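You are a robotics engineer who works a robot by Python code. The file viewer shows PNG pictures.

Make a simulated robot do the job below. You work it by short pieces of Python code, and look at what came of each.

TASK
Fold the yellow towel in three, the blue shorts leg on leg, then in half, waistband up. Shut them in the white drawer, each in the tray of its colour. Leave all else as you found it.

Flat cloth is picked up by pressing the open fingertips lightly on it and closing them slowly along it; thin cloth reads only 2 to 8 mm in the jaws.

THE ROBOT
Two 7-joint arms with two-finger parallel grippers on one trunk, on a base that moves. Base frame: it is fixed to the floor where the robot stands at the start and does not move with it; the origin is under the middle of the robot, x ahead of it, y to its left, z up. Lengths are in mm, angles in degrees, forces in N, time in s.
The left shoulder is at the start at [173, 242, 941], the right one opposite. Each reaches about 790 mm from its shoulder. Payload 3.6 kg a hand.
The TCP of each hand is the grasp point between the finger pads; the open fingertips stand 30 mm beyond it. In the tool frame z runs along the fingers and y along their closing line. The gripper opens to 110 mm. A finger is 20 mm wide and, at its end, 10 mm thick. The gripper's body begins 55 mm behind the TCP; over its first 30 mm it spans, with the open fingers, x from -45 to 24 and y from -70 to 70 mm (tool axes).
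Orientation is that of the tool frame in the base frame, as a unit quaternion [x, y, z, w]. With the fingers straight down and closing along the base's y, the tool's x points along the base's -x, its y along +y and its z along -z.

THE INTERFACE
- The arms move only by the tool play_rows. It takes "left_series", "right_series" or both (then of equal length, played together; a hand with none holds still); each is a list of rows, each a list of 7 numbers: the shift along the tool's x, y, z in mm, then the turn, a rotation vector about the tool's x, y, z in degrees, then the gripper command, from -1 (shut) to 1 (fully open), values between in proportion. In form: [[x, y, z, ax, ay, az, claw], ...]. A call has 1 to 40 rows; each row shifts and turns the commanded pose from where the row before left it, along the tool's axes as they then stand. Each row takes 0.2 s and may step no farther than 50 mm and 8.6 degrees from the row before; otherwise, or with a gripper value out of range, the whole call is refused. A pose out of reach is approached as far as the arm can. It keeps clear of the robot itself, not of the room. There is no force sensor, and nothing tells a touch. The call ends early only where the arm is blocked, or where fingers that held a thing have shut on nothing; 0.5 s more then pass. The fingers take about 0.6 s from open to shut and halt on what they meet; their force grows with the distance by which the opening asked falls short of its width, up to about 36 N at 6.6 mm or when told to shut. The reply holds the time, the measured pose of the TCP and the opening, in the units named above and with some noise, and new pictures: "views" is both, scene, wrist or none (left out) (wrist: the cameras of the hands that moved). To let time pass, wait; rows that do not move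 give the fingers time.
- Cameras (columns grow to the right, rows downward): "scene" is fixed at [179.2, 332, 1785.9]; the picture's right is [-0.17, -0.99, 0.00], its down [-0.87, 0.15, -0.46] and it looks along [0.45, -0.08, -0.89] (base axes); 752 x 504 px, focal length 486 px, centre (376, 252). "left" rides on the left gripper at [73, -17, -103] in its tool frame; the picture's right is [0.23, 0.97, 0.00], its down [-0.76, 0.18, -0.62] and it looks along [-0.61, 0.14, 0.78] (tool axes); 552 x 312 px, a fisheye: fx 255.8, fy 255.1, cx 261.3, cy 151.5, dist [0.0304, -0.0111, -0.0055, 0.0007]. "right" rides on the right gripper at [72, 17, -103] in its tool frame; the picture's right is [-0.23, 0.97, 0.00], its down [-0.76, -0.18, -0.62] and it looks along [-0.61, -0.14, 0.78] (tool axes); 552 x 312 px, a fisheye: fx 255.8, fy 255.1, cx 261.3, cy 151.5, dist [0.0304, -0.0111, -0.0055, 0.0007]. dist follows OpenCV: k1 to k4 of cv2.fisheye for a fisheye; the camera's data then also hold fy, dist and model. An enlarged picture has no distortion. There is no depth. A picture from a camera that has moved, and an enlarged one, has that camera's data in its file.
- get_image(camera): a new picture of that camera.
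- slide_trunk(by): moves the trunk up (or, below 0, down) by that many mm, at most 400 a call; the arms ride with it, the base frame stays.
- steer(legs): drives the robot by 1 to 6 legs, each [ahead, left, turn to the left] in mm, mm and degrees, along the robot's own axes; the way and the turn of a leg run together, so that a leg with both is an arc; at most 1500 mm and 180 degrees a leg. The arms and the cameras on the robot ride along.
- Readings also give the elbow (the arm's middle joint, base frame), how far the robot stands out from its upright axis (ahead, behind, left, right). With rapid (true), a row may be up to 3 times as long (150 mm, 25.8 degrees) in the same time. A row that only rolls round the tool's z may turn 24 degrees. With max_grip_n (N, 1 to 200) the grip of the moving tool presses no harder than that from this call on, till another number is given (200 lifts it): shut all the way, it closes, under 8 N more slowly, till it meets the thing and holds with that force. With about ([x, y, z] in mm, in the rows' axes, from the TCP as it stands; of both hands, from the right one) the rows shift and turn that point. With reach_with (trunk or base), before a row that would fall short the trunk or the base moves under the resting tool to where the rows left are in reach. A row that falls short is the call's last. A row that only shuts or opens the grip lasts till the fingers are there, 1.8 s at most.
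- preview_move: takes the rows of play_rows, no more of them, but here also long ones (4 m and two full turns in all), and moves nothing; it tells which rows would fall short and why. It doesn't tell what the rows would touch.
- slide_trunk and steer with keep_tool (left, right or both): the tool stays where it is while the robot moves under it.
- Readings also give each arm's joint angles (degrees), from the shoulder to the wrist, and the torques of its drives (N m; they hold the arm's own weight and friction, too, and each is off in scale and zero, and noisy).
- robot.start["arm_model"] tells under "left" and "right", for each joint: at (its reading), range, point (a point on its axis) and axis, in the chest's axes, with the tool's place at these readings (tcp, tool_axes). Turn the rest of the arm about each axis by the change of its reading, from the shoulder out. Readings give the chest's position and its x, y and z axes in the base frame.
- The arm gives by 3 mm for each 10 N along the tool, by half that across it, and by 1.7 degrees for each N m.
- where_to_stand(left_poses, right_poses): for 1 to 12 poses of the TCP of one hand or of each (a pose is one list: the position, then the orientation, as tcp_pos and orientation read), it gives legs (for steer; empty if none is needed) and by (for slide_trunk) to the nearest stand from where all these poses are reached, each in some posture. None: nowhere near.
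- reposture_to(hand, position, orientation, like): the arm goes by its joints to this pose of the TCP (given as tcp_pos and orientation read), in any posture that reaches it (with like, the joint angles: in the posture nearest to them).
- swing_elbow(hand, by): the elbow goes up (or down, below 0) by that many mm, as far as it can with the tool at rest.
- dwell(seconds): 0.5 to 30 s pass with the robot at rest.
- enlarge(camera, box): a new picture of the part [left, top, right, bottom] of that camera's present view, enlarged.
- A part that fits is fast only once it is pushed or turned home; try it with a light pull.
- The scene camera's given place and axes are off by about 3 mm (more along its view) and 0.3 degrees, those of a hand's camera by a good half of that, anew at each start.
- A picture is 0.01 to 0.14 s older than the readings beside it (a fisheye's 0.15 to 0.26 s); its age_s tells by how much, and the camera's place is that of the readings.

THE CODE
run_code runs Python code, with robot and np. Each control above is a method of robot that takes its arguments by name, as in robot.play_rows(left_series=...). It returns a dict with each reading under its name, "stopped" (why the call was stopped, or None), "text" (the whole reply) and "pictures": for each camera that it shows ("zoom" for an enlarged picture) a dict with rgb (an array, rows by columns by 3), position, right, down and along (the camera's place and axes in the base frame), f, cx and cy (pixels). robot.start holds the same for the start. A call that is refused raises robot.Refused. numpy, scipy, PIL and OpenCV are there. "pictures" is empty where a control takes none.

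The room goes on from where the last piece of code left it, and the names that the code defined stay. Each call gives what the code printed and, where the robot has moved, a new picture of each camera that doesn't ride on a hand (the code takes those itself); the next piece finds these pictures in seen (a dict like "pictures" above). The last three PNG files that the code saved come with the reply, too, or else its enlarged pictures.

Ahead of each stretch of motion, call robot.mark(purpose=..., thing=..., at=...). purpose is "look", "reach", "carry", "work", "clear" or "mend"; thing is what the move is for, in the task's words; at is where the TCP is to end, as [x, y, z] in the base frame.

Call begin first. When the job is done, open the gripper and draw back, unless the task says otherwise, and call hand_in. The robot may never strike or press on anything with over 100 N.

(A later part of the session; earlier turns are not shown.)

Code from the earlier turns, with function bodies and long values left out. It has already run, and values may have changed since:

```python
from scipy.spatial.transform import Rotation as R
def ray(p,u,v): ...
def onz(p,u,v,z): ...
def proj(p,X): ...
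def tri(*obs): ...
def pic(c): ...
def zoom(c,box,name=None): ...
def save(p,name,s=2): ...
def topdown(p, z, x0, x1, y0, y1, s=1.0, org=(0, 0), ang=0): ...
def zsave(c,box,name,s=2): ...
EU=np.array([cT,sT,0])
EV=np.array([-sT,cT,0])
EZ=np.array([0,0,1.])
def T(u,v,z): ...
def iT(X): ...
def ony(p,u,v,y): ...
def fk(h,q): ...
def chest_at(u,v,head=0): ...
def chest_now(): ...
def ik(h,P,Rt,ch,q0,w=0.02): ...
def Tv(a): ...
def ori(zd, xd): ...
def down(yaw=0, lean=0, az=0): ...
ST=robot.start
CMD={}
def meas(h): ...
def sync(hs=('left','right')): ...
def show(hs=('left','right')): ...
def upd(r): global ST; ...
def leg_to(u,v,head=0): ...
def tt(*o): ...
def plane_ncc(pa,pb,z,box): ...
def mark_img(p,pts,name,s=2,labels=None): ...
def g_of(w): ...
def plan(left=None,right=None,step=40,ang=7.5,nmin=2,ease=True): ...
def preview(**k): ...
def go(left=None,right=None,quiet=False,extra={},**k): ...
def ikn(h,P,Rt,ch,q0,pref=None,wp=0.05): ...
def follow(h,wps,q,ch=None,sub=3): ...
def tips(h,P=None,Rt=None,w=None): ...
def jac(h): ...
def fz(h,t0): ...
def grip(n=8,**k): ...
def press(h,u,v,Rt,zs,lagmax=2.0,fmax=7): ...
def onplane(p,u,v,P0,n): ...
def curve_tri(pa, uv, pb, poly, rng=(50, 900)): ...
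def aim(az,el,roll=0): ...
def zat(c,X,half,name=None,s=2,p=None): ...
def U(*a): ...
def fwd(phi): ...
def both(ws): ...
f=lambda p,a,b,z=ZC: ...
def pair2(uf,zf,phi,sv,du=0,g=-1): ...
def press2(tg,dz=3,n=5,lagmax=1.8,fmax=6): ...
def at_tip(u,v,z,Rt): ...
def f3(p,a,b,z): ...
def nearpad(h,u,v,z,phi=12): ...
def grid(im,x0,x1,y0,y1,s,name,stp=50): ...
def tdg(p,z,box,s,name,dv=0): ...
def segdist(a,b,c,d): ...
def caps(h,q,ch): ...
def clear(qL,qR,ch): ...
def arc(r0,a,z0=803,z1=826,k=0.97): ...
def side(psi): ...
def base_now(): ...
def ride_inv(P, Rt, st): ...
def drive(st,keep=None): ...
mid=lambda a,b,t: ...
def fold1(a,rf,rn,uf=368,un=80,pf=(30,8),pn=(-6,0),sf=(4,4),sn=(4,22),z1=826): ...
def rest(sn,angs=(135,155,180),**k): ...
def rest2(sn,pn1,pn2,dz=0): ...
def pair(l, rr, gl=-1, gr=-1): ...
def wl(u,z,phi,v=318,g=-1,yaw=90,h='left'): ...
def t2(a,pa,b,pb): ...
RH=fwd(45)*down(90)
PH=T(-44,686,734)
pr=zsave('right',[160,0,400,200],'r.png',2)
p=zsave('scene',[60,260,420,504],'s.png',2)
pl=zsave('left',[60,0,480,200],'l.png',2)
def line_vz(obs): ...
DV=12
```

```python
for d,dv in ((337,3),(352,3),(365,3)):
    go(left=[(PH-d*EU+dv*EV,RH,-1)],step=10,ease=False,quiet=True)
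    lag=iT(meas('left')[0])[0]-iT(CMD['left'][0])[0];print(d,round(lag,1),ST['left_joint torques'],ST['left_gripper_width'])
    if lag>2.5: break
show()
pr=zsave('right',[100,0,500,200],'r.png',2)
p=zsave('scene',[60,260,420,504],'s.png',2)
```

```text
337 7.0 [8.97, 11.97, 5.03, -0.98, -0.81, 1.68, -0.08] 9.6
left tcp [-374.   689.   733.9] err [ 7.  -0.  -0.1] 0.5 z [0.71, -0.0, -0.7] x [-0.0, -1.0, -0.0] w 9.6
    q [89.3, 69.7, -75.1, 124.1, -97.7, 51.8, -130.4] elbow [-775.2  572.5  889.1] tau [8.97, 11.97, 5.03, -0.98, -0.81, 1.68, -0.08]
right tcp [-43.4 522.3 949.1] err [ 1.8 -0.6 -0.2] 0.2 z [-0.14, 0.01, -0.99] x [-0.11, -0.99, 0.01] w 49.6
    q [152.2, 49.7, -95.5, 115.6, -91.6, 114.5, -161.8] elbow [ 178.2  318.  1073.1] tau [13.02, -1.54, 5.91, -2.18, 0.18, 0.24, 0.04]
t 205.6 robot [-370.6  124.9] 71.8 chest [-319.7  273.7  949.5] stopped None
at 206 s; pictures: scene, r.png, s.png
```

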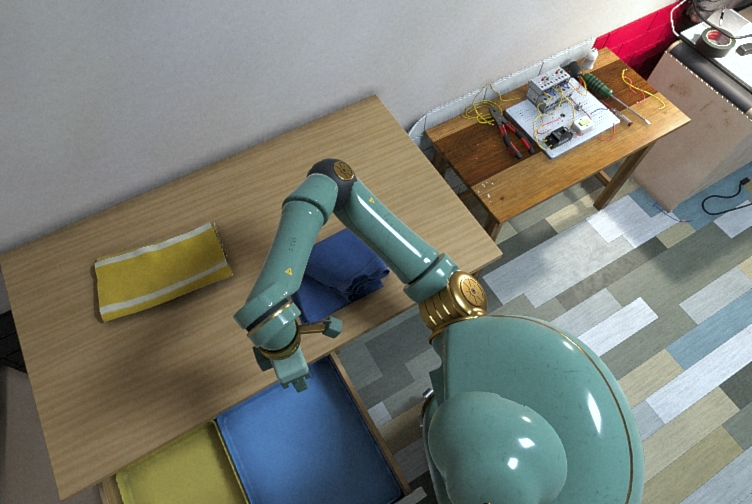

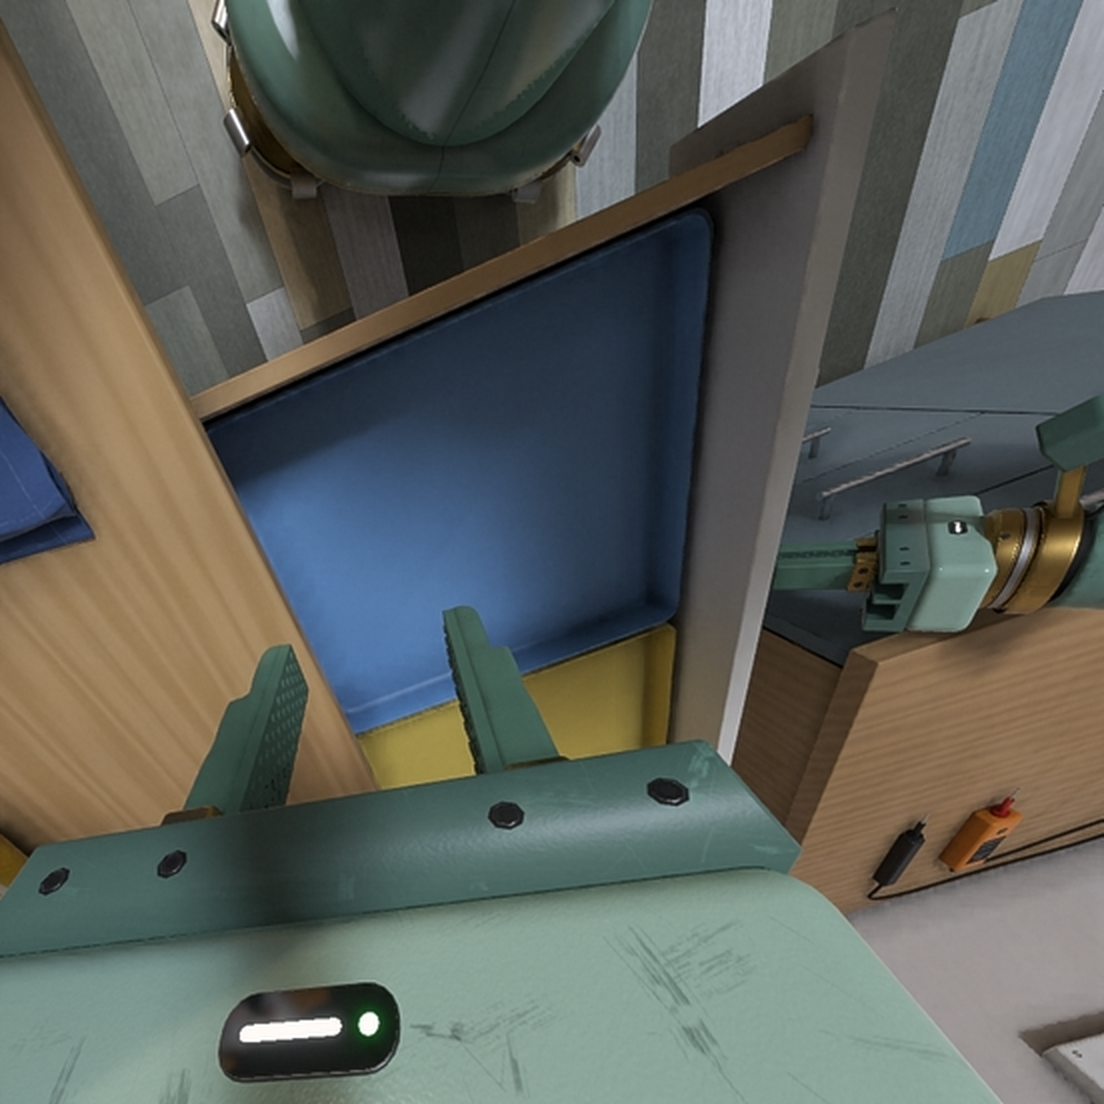

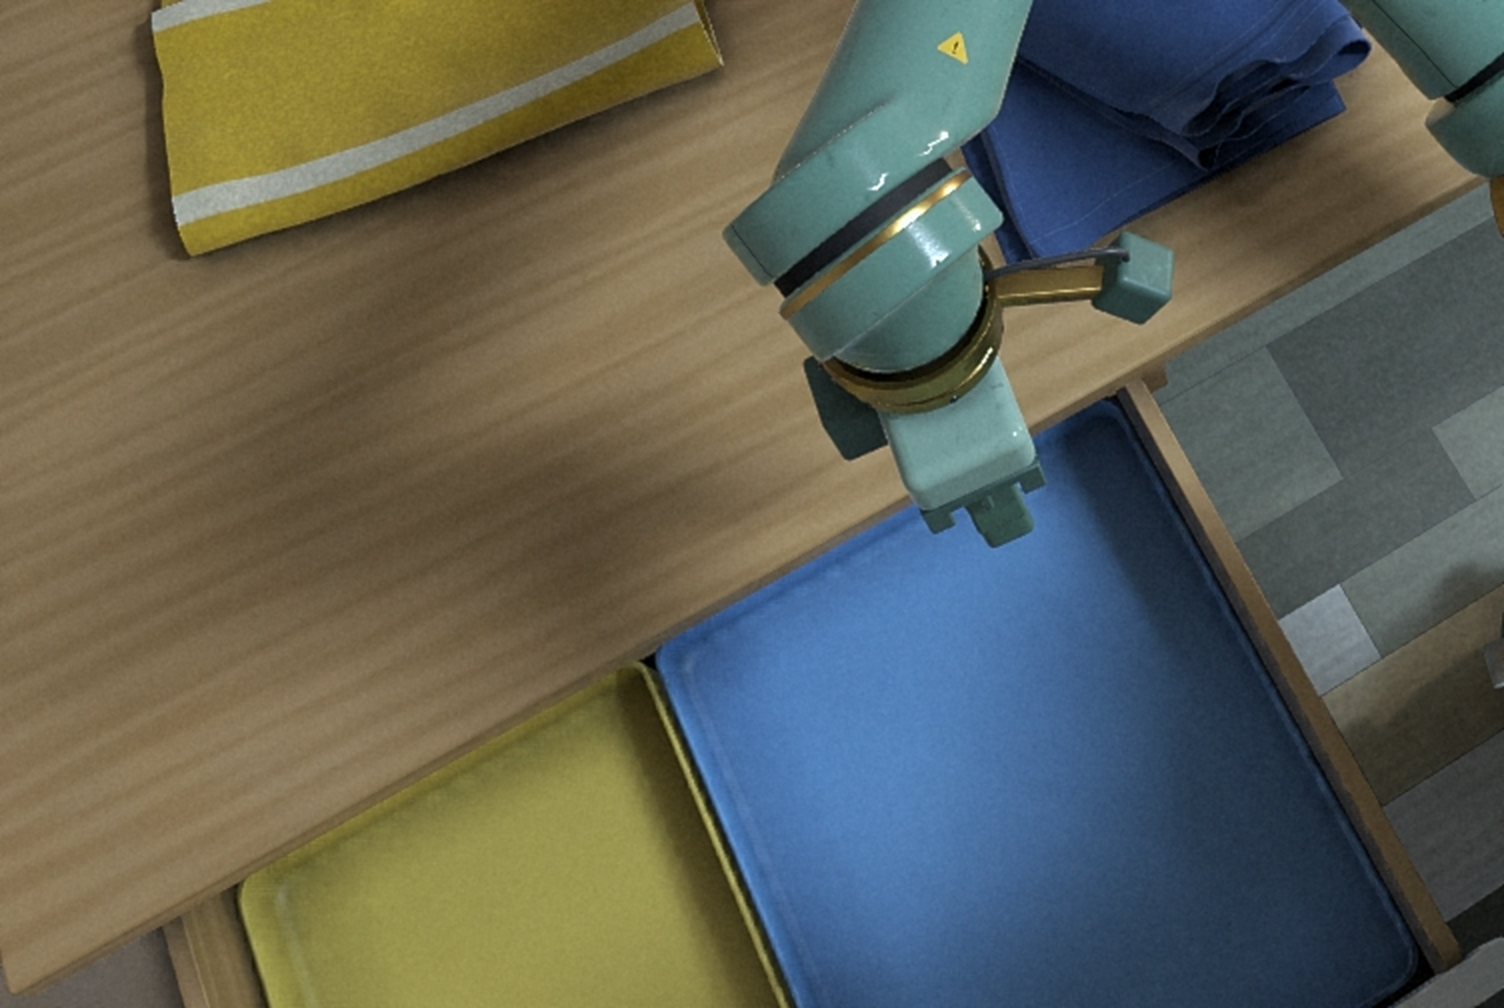

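```python
PO=PH-327*EU+3*EV
RS=fwd(-10)*down(-90)
def wr(u,v,z,phi,yaw=-90,g=-1,psi=0):
    Rt=side(psi)*fwd(phi)*down(yaw);return (at_tip(u,v,z,Rt),Rt,g)
Wr=[wr(50,470,925,-3,25,g_of(52)),wr(140,405,915,-6,-35,g_of(56)),wr(205,348,885,-10,-90,g_of(58))]
Wl=[(PO,RH,-1)]*3
qR=np.array(ST['right_joint angles'])
q=follow('right',[CMD['right']]+[w[:2] for w in Wr]+[w[:2] for w in (wr(208,345,805,-10),wr(150,345,900,-10),wr(110,360,960,-5),wr(-60,520,960,0),wr(-215,578,840,-5),wr(-105,578,712,-15))],qR)
o,_=plan(right=Wr,ang=8.3);tx=robot.preview_move(**o)['text'];print(tx)
if 'every row' in tx:
    robot.mark(purpose="work",thing="white drawer",at=[float(x) for x in PO])
    go(left=[(PO,RH,-1)],nmin=1,ease=False)
    robot.mark(purpose="reach",thing="blue shorts",at=[float(x) for x in wr(208,345,805,-10)[0]])
    go(right=Wr,ang=8.3)
    pr=zsave('right',[60,0,480,200],'r.png',2)
    p=zsave('scene',[240,160,420,360],'s.png',2)
```

```text
right [-45.2 522.9 949.3] [ 145.   49.  -87.  115.  -97.  120. -162.] 0.0 elbow [ 183.  331. 1054.]
right [ 51.6 470.  955. ] [ 148.   65.  -87.  118. -113.  141. -128.] 0.0 elbow [ 214.  254. 1027.]
right [143.1 405.  944.8] [ 154.   83.  -92.  116. -135.  163. -105.] 0.0 elbow [223. 167. 980.]
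right [210.2 348.  914.5] [  71.  110.  -27.  111. -107.  132.  -52.] 0.0 elbow [ 184.   75. 1024.]
right [213.2 345.  834.5] [ 68. 115. -42. 117. -95. 104. -43.] 0.0 elbow [ 173.   66. 1040.]
right [155.2 345.  929.5] [ 64. 121. -21. 120. -88. 118. -41.] 0.0 elbow [ 153.   61. 1075.]
right [112.6 360.  989.9] [ 54. 124.   2. 120. -86. 124. -35.] 0.0 elbow [ 145.   80. 1107.]
right [-60. 520. 990.] [ -9. 140.  70. 111. -83. 113.   9.] 0.0 elbow [ 133.  307. 1147.]
right [-212.4  578.   869.9] [-44. 146.  90. 121. -97.  95.  41.] 71.7 elbow [ 139.  412. 1037.]
right [-97.2 578.  741. ] [-48. 140.  67. 117. -94.  72.  31.] 0.0 elbow [ 163.  396. 1003.]
right hand would fall short: row 17, 18, 19, 20, 21, 22 (row 17: joint 1, 6 at its end (1 is at the shoulder); short by 5.0 mm and 2.0 degrees; another posture of the arm reaches the last pose; with reach_with the robot looks for a place from which the rows are in reach)
at 206 s; pictures: scene
```

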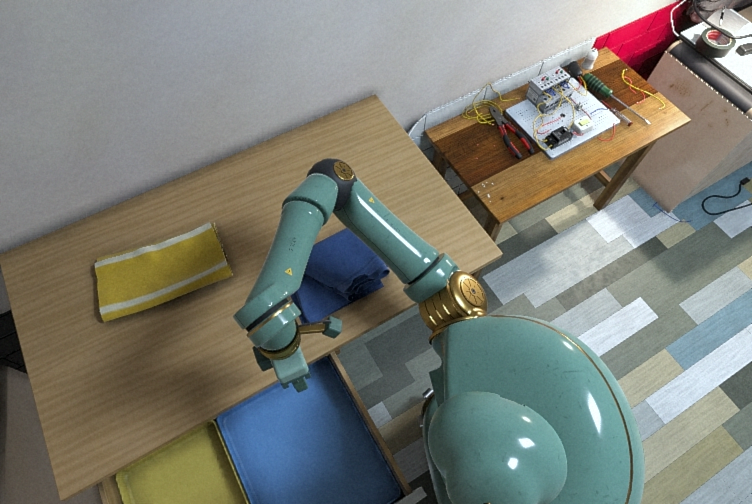

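```python
def chain(ps,ph=-10):
    A=[wr(50,470,925,-3,25,g_of(52),ps/3),wr(140,405,915,-6,-35,g_of(56),ps*2/3),wr(205,348,885,ph,-90,g_of(58),ps)]
    B=[wr(208,345,805,ph,psi=ps),wr(150,345,900,ph,psi=ps),wr(110,360,960,-5,psi=ps),wr(-60,520,960,0,psi=ps),wr(-215,578,840,-5,psi=ps),wr(-105,578,712,-15,psi=ps)]
    return A,B
def pv(h,W):
    # long rows, one per waypoint
    p_,r_=CMD[h];rows=[]
    for P,Rt,g in W:
        rows.append([*map(float,r_.inv().apply(P-p_)),*map(float,np.degrees((r_.inv()*Rt).as_rotvec())),float(g)]);p_,r_=P,Rt
    return robot.preview_move(**{h+'_series':rows})['text']
for ps in (-15,-25,-35):
    A,B=chain(ps);print(ps,pv('right',A+B))
A,B=chain(-30)
q=follow('right',[CMD['right']]+[w[:2] for w in A+B],qR,sub=8)
```

```text
-15 right hand would fall short: row 2, 3, 4, 5, 6, 7 (row 2: joint 1, 6 at its end (1 is at the shoulder); short by 9.0 mm and 4.0 degrees; another posture of the arm reaches the last pose; with reach_with the robot looks for a place from which the rows are in reach)
-25 right hand would fall short: row 2, 3, 4, 5, 6, 7 (row 2: joint 1, 6 at its end (1 is at the shoulder); short by 21.0 mm and 12.0 degrees; another posture of the arm reaches the last pose; with reach_with the robot looks for a place from which the rows are in reach)
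-35 right hand would fall short: row 2, 3, 4, 5, 6, 7 (row 2: joint 1, 6 at its end (1 is at the shoulder); short by 31.0 mm and 16.0 degrees; another posture of the arm reaches the last pose; with reach_with the robot looks for a place from which the rows are in reach)
right [-45.2 522.9 949.3] [ 145.   49.  -87.  115.  -97.  120. -162.] 0.0 elbow [ 183.  331. 1054.]
right [ 51.6 475.2 954.5] [ 154.   60.  -98.  112. -112.  146. -134.] 0.0 elbow [ 204.  273. 1050.]
right [143.1 415.2 943. ] [ 169.   69. -123.  107. -128.  163. -106.] 19.2 elbow [ 213.  214. 1039.]
right [210.2 362.8 910.6] [ 169.   70. -140.   97. -135.  163.  -66.] 63.0 elbow [ 217.  212. 1028.]
right [213.2 359.8 830.6] [ 169.   80. -143.  104. -143.  163.  -66.] 17.1 elbow [224. 178. 986.]
right [155.2 359.8 925.6] [ 169.   72. -131.  111. -126.  163.  -48.] 58.4 elbow [ 218.  203. 1022.]
right [112.6 374.9 985.9] [ 169.   65. -121.  115. -116.  163.  -37.] 67.6 elbow [ 206.  229. 1057.]
right [-60. 535. 986.] [ 158.   27. -111.   90.  -97.  152.  -21.] 0.0 elbow [  97.  388. 1128.]
right [-212.4  592.9  865.9] [133.   7. -98.  81. -88. 125.  13.] 0.0 elbow [  20.  495. 1034.]
right [-97.2 592.5 737.1] [ 117.   28. -100.   88.  -95.  113.    7.] 0.0 elbow [119. 453. 943.]
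at 206 s; pictures: scene
```

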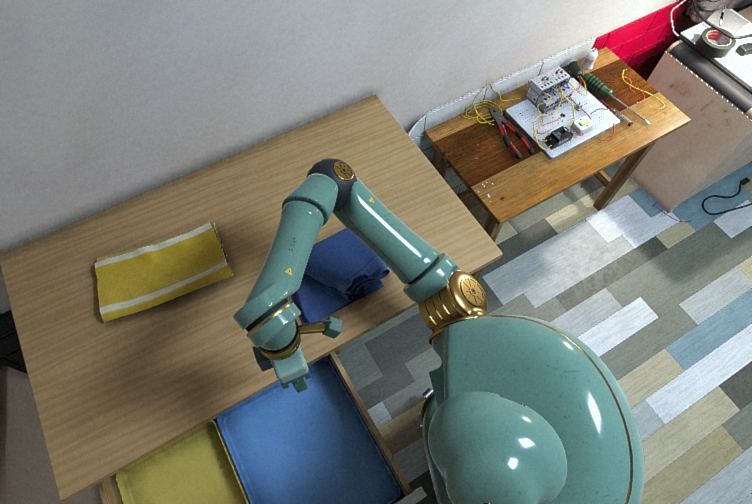

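```python
def tw(u,v,z,yaw,psi,phi=25,g=-1):
    Rt=R.from_euler('z',yaw,degrees=True)*side(psi)*fwd(phi)*down(0);return (at_tip(u,v,z,Rt),Rt,g)
A=[tw(130,530,915,45,8,12,g_of(52)),tw(318,553,880,-5,9,25,g_of(55))]
B=[tw(326,553,806,-5,9),tw(328,578,808,-5,9),tw(315,605,900,-5,5),tw(270,620,1000,-3,0),tw(200,640,1050,10,0),tw(20,720,1030,50,0),tw(-150,800,975,85,0),tw(-255,822,930,90,0),tw(-225,822,850,90,0),tw(-140,822,765,90,-8),tw(-60,822,705,90,-20)]
print(pv('right',A+B))
q=follow('right',[CMD['right']]+[w[:2] for w in A+B],qR,sub=5)
def body_pts(P,Rt,w=10):
    pts=[[x,y,z] for x in (-45,24) for y in (-72,72) for z in (-55,-85)]+[[x,y,z] for x in (-45,24) for y in (-82,82) for z in (-100,)]+[[x,s*(w/2+t),z] for x in (-10,10) for s in (-1,1) for t,z in ((10,30),(17,5),(20,-55))]+[[-87,y,z] for y in (-30,30) for z in (-80,-115)]+[[90,y,-95] for y in (0,35)]
    return np.array([iT(P+Rt.apply(x)) for x in pts])
bp=body_pts(*B[-1][:2]);print(bp[np.argsort(-bp[:,0])[:6]].round(0),bp[:,1].max())
```

```text
every row is in reach
right [-45.2 522.9 949.3] [ 145.   49.  -87.  115.  -97.  120. -162.] 0.0 elbow [ 183.  331. 1054.]
right [128.5 522.7 944.1] [ 145.   70.  -88.  113. -123.  127. -153.] 0.0 elbow [ 221.  235. 1007.]
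right [305.  549.9 906.9] [ 146.   68. -105.   91. -146.  121. -124.] 0.0 elbow [ 220.  249. 1007.]
right [313.  549.9 832.9] [ 136.   71. -105.   95. -144.  109. -114.] 0.0 elbow [225. 242. 979.]
right [315.  574.9 834.9] [ 137.   66. -107.   89. -142.  107. -114.] 0.0 elbow [221. 266. 987.]
right [302.2 603.7 927.1] [ 148.   53. -113.   74. -139.  119. -127.] 0.0 elbow [ 195.  313. 1044.]
right [ 257.3  620.7 1027.2] [ 159.   38. -121.   59. -135.  131. -144.] 0.0 elbow [ 141.  352. 1109.]
right [ 187.5  637.8 1077.2] [ 163.   32. -119.   61. -131.  134. -152.] 0.0 elbow [ 113.  356. 1138.]
right [  11.9  710.3 1057.2] [ 156.   23. -102.   71. -121.  120. -155.] 0.0 elbow [  78.  403. 1131.]
right [-151.1  787.4 1002.2] [ 147.    4.  -98.   59. -108.  100. -169.] 0.0 elbow [  -6.  472. 1102.]
right [-255.   809.3  957.2] [ 142.  -12.  -98.   47. -107.   95. -167.] 0.0 elbow [ -89.  499. 1073.]
right [-225.   809.3  877.2] [ 136.   -4. -102.   62. -109.   85. -156.] 0.0 elbow [ -39.  507. 1044.]
right [-143.8  809.3  791.9] [ 131.    4. -111.   71. -115.   77. -152.] 0.0 elbow [   7.  505. 1016.]
right [-69.3 809.3 730.5] [ 128.    7. -120.   73. -124.   75. -151.] 0.0 elbow [ 24. 504. 993.]
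[[-15. 764. 792.]
 [-20. 745. 834.]
 [-25. 752. 818.]
 [-25. 827. 820.]
 [-30. 808. 862.]
 [-34. 814. 845.]] 854.3607686807117
at 206 s; pictures: scene
```

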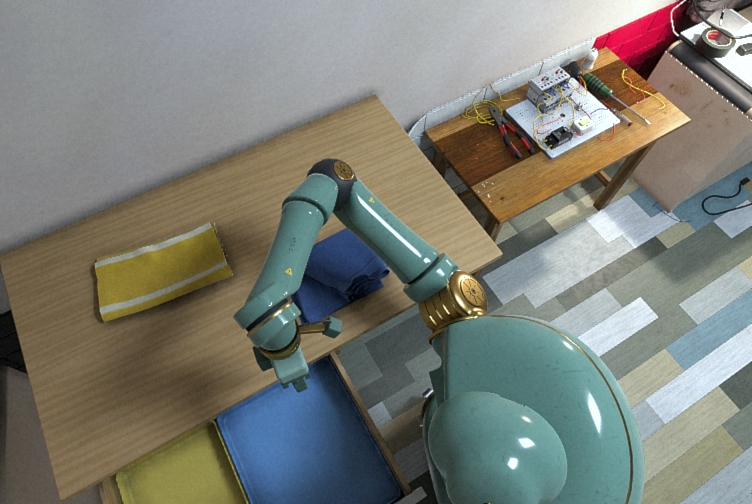

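```python
robot.mark(purpose="reach",thing="yellow towel",at=[float(x) for x in B[0][0]])
go(left=[(PO,RH,-1)]*2,right=A,ang=8)
pr=zsave('right',[60,0,480,200],'r.png',2)
p=zsave('scene',[80,180,300,340],'s.png',2)
```

```text
13 rows
left tcp [-373.1  688.8  733.9] err [-2.1 -0.2 -0.1] 0.1 z [0.71, 0.0, -0.71] x [-0.0, -1.0, -0.0] w 9.6
    q [89.7, 68.9, -75.2, 124.1, -99.1, 52.6, -129.2] elbow [-773.8  574.   888.9] tau [11.71, 2.58, 7.41, 1.07, 0.55, -0.94, -0.05]
right tcp [303.6 551.  906.6] err [-1.4  1.1 -0.3] 0.2 z [0.43, 0.1, -0.9] x [-0.9, 0.15, -0.42] w 55.5
    q [144.9, 67.8, -104.2, 91.2, -146.7, 121.4, -124.3] elbow [ 218.2  250.5 1007.1] tau [14.54, -2.89, 7.09, 0.23, -0.56, 0.05, 0.04]
t 209.1 robot [-370.9  125. ] 71.9 chest [-322.   273.4  950.4] stopped None
at 209 s; pictures: scene, r.png, s.png
```

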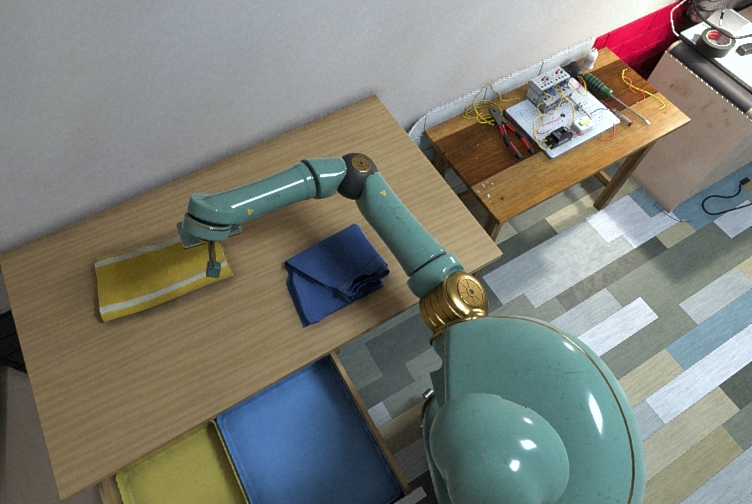

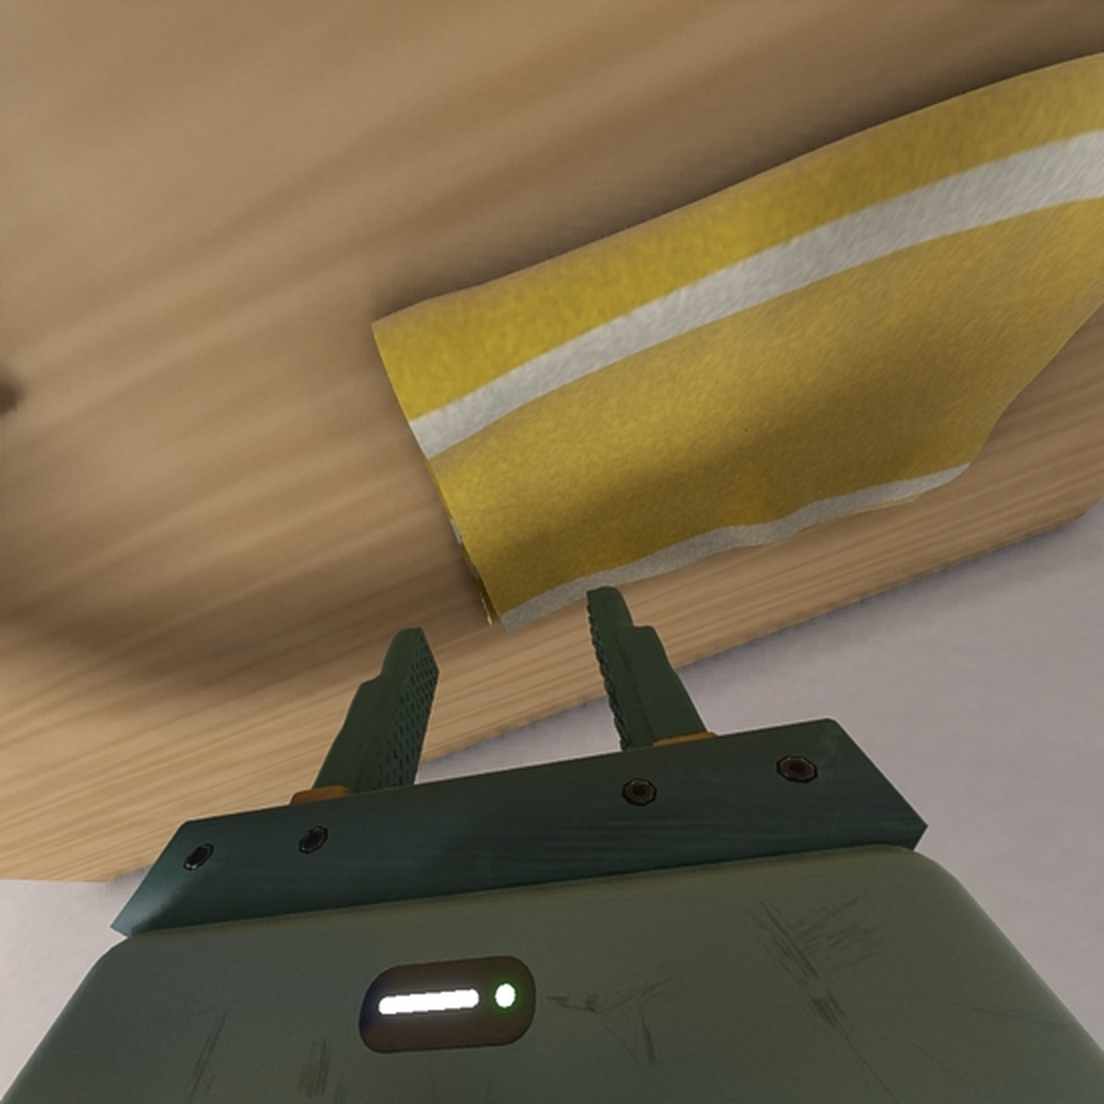

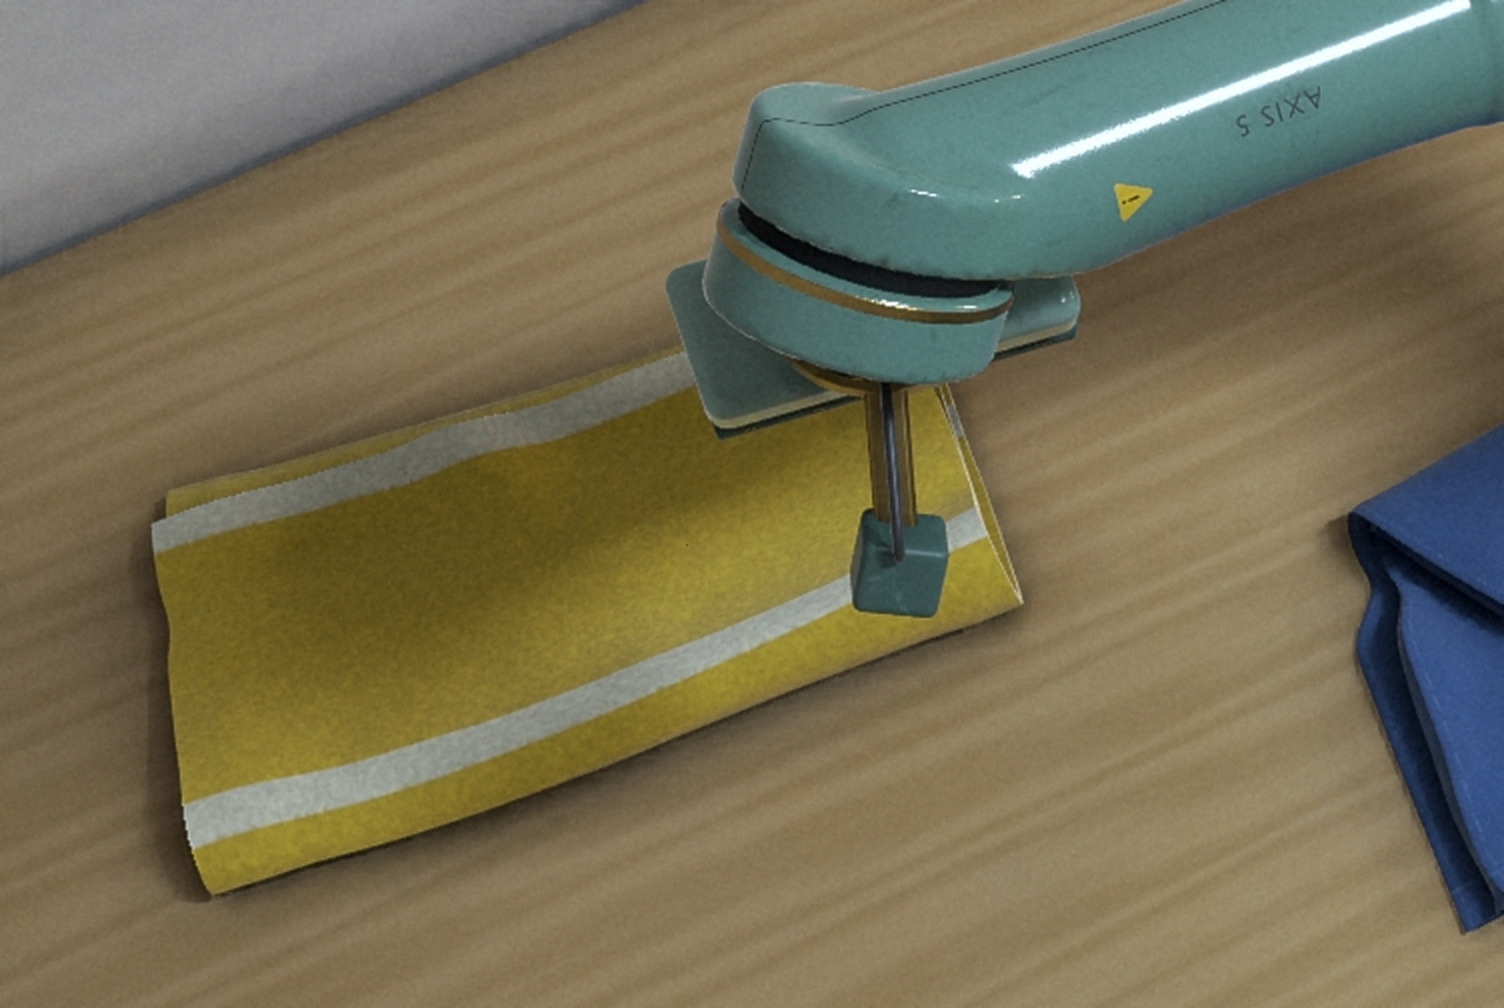

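```python
print('near corner',f(pr,372,323,815),'stripe',f(pr,418,440,822),'mid',f(pr,452,525,808),'far',f(pr,489,622,808),f(pr,508,630,815),'near edge',f(pr,700,198,812),f(pr,1100,54,812),'far left',f(pr,970,466,815))
print(iT(np.array(pr['position'])))
ps=zoom('scene',[80,180,400,400]);tdg(ps,815,(20,460,220,860),1.8,'td.png',dv=12)
pr2=zsave('right',[190,20,300,130],'r.png',2)
```

```text
near corner [247.9 551. ] stripe [278.  548.3] mid [324.9 542.5] far [396.5 534.2] [401.4 543. ] near edge [259.2 646.4] [272.4 754. ] far left [421.2 806.1]
[195.  567.7 972.3]
at 209 s; pictures: td.png, r.png
```

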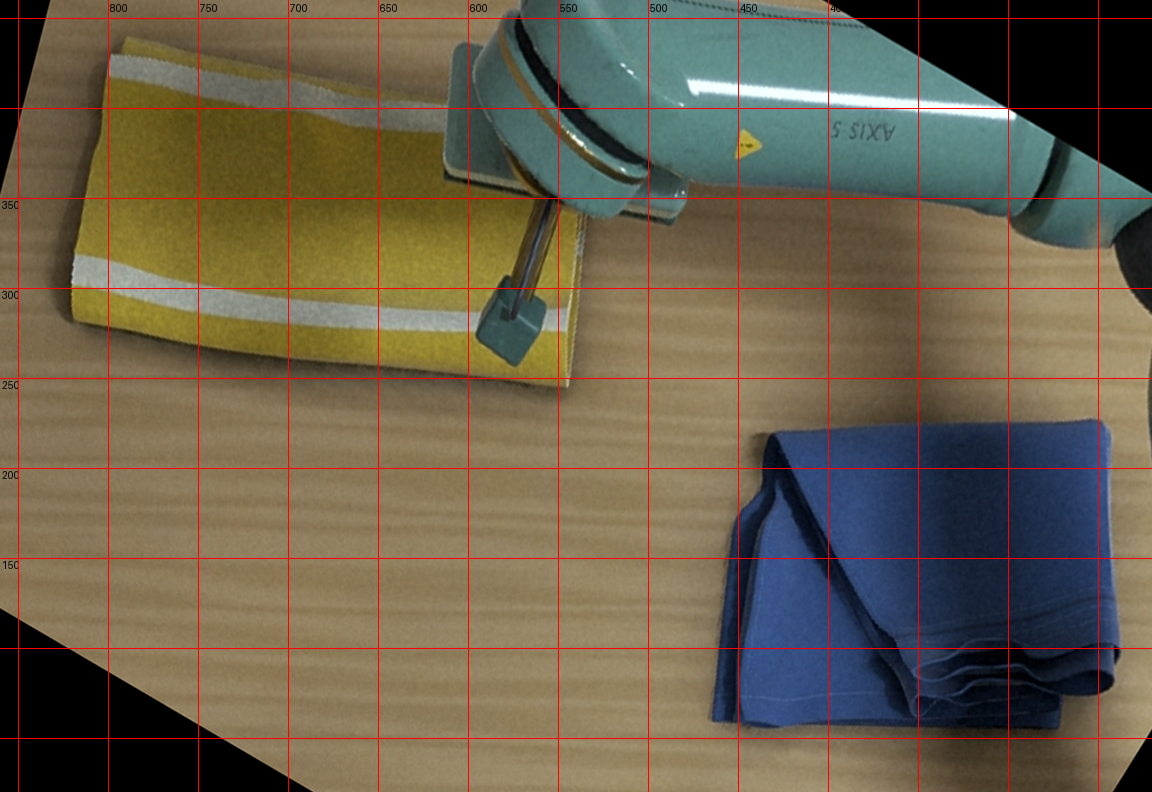

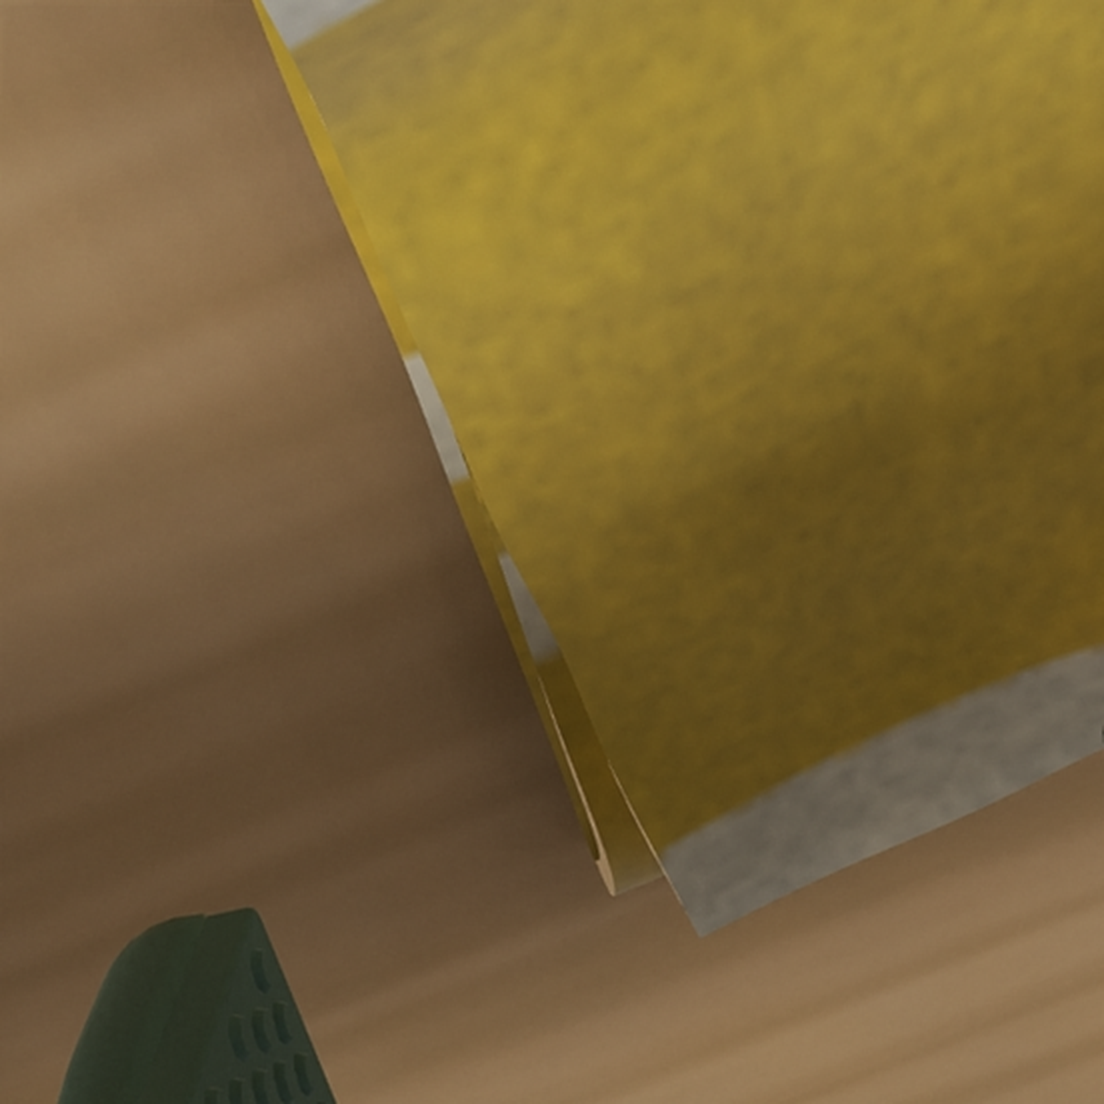

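```python
w0=tw(329,561,813,-6,9,25,g_of(56))
go(right=[(w0[0]+28*EZ,w0[1],w0[2]),w0],step=20)
press2(['right'],dz=3,n=4,lagmax=1.8,fmax=6)
show(['right'])
pr2=zsave('right',[170,30,350,180],'r.png',2)
```

```text
5 rows
right tcp [314.  558.7 840.2] err [-1.9  0.6  0.3] 0.4 z [0.44, 0.1, -0.89] x [-0.89, 0.16, -0.42] w 55.5
    q [134.6, 69.3, -102.7, 92.0, -145.2, 110.4, -114.9] elbow [222.7 250.9 981.1] tau [14.06, -1.83, 7.42, 0.7, -0.36, -0.04, 0.05]
t 210.5 robot [-370.9  125. ] 71.9 chest [-321.9  273.3  950.4] stopped None
right 836.9 836.9 -0.3 0.1
right 833.9 834.5 0.3 1.5
right 830.9 834.4 3.2 8.7
right tcp [313.9 558.8 834.4] err [-2.1  0.7  3.5] 0.5 z [0.44, 0.1, -0.89] x [-0.89, 0.16, -0.42] w 55.5
    q [133.6, 69.6, -102.5, 92.3, -145.1, 109.3, -114.0] elbow [222.5 251.1 978.9] tau [9.74, -1.3, 5.05, 1.3, 0.49, 0.4, 0.12]
t 212.0 robot [-370.9  125. ] 71.9 chest [-322.3  273.2  950.6] stopped None
at 212 s; pictures: scene, r.png
```

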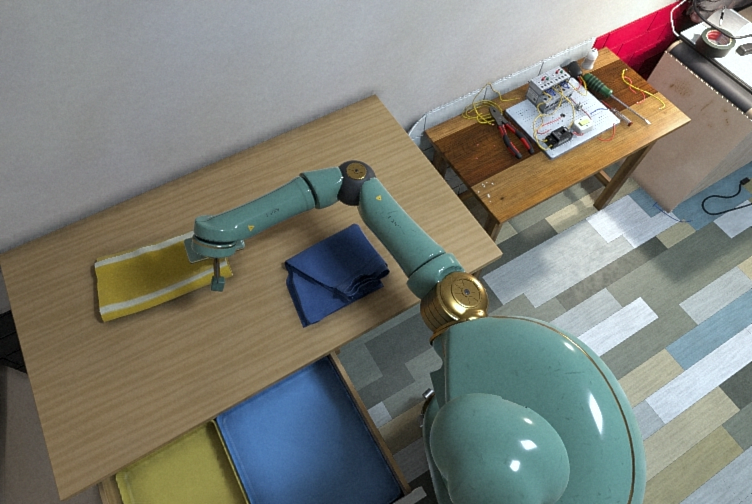

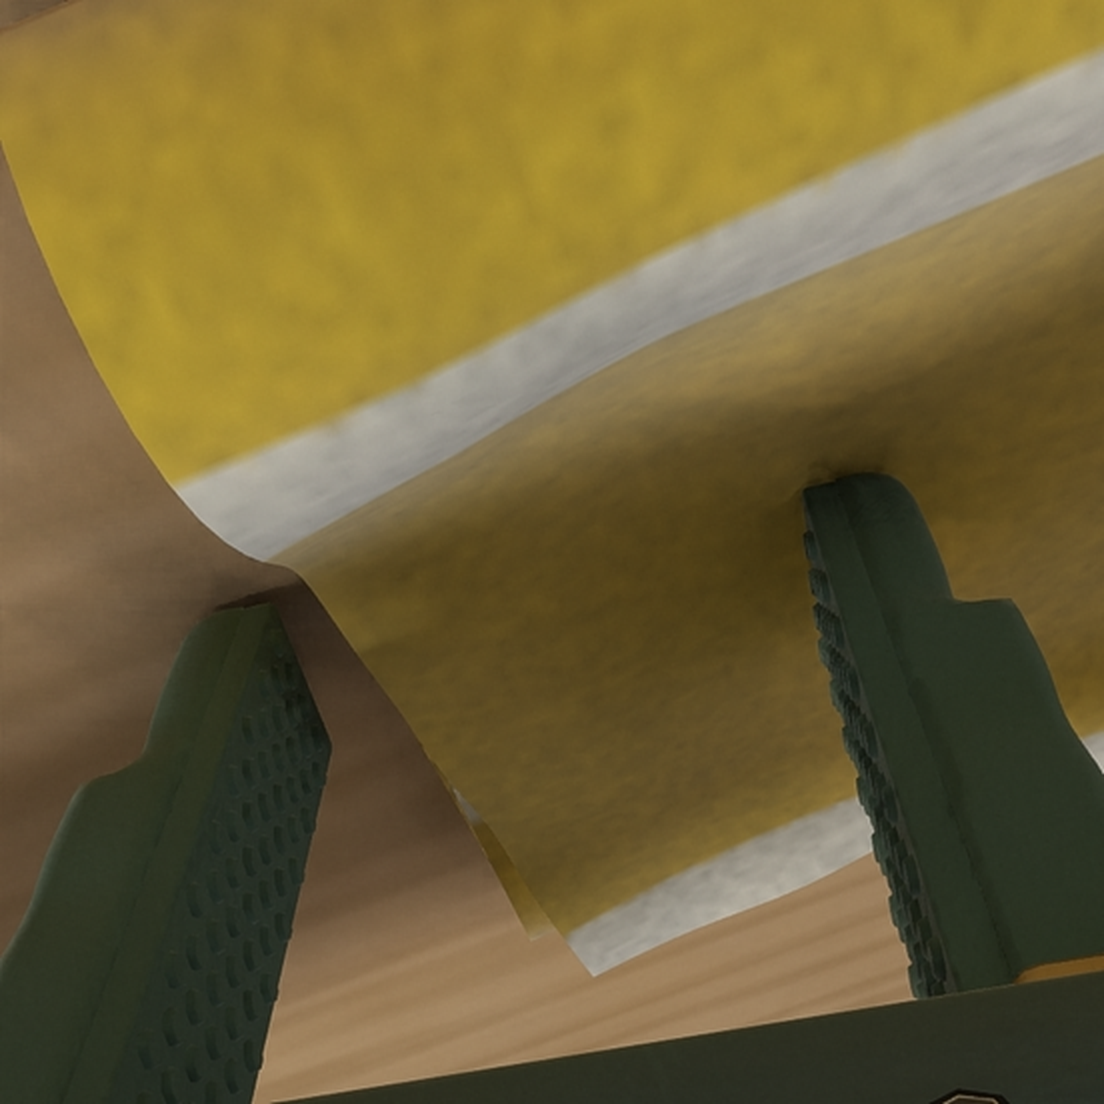

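```python
robot.mark(purpose="carry",thing="yellow towel",at=[float(x) for x in tw(-60,822,705,90,-22)[0]])
Wc=[tw(329.5,567,804.7,-6,11,25,g_of(44)),tw(330.3,575,804.8,-6,14,25,g_of(28)),tw(331,583,805,-6,17,25,g_of(9)),tw(331,583,806,-6,17,25,-1)]
go(right=Wc,nmin=11,ease=False,step=7,ang=20)
pr2=zsave('right',[170,30,350,180],'r.png',2)
p=zsave('scene',[80,180,300,340],'s.png',2)
```

```text
11 rows
right tcp [314.9 577.1 835. ] err [-2.6  0.7  3. ] 0.5 z [0.45, 0.22, -0.86] x [-0.88, 0.22, -0.41] w 13.9
    q [130.3, 70.6, -98.9, 93.6, -144.3, 101.1, -106.2] elbow [223.4 247.5 972. ] tau [10.89, -1.88, 4.98, 0.94, 0.21, 0.18, -0.02]
t 214.5 robot [-370.9  125. ] 71.9 chest [-322.4  273.   950.5] stopped None
at 215 s; pictures: scene, r.png, s.png
```

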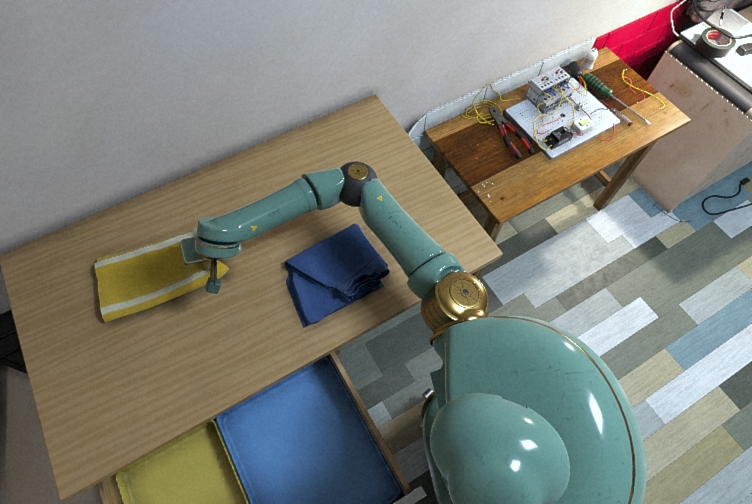

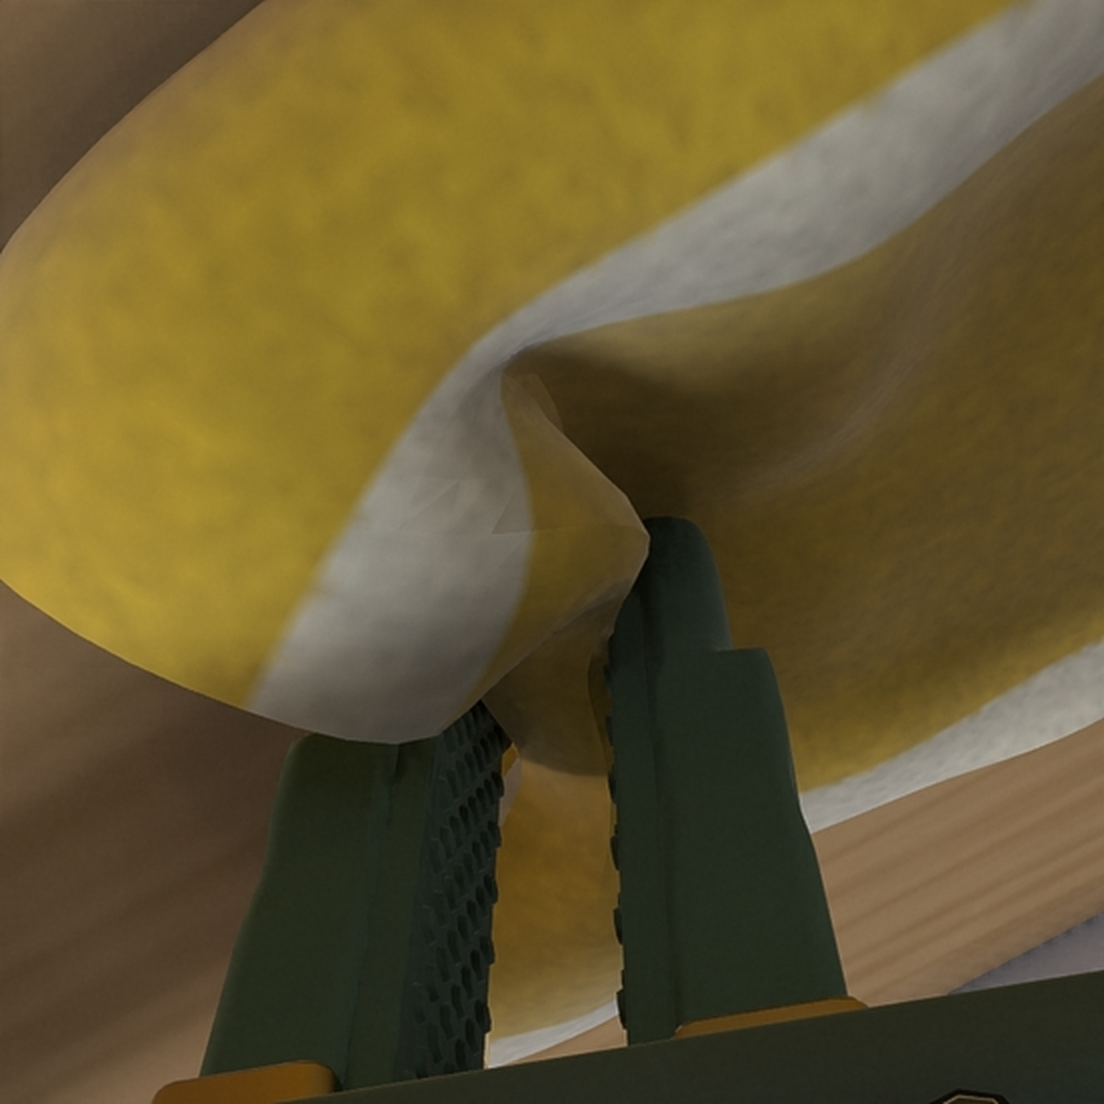

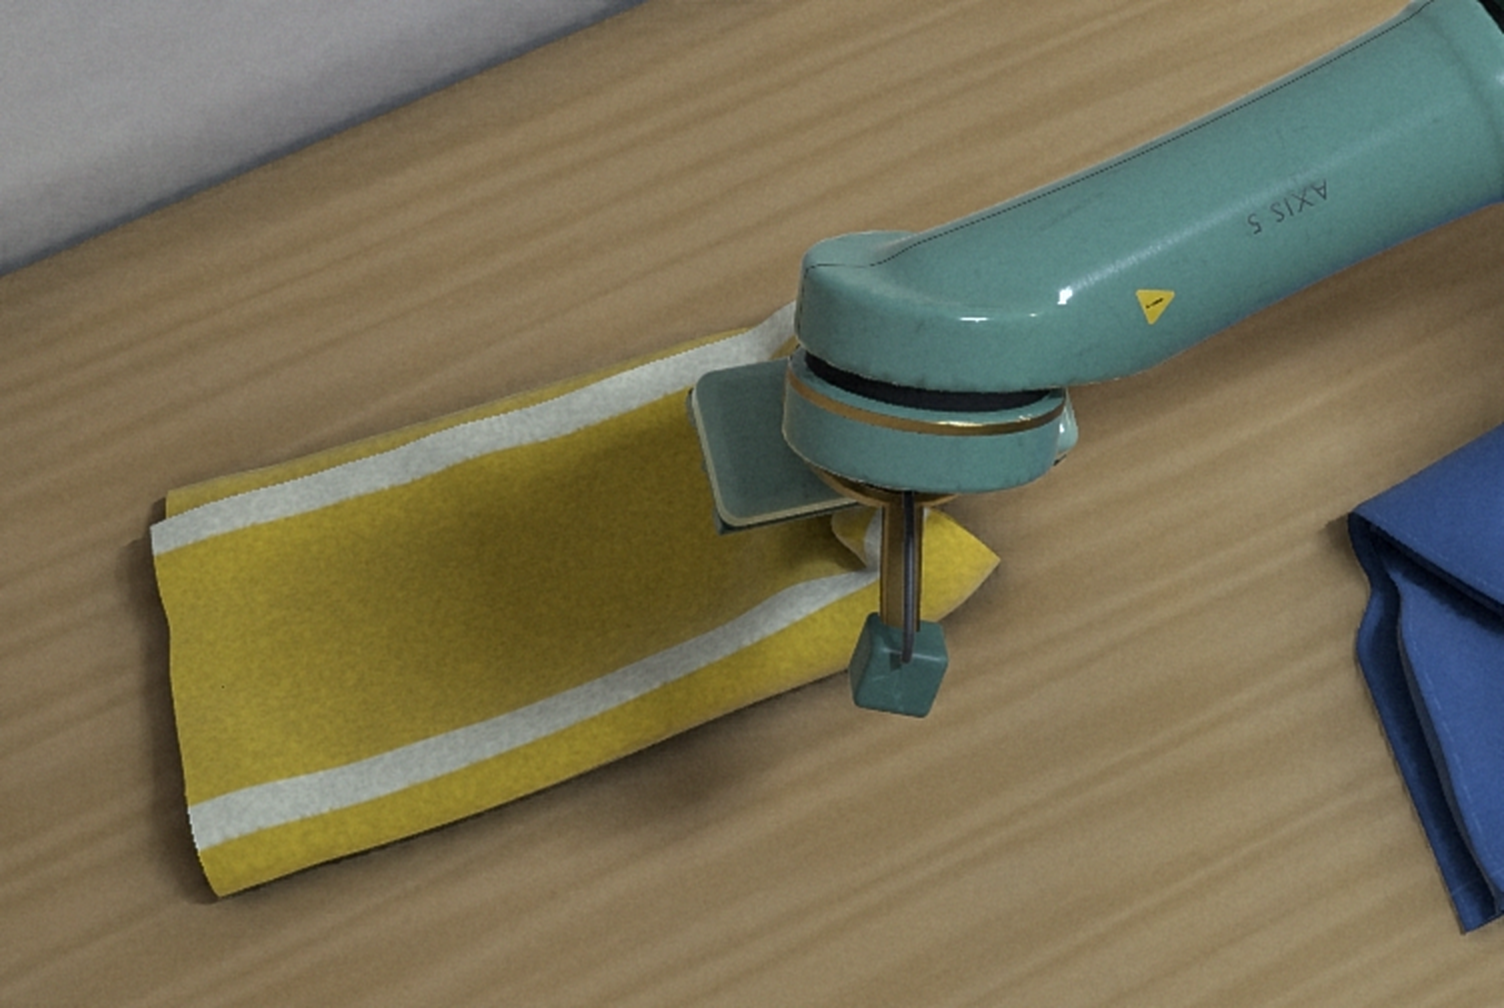

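```python
go(right=[tw(330,588,840,-6,14),tw(322,602,895,-6,9)],step=20)
pr2=zsave('right',[100,0,420,200],'r.png',2)
p=zsave('scene',[80,180,300,340],'s.png',2)
pl=pic('left');print(proj(pl,T(322,602,860)))
try: zl=zat('left',T(322,640,850),45,'l.png')
except Exception as e: print(e)
```

```text
6 rows
right tcp [307.8 599.9 922.3] err [-1.1  0.8  0.4] 0.2 z [0.43, 0.1, -0.9] x [-0.9, 0.16, -0.42] w 13.0
    q [142.5, 57.9, -103.0, 77.9, -144.7, 119.1, -125.3] elbow [ 203.6  299.9 1023.1] tau [16.37, -3.0, 6.86, 0.12, -0.33, -0.06, -0.09]
t 216.2 robot [-370.9  125. ] 71.9 chest [-321.7  273.4  950.3] stopped None
[[ 26.2 -31.4]]
at 217 s; pictures: scene, r.png, s.png, l.png
```

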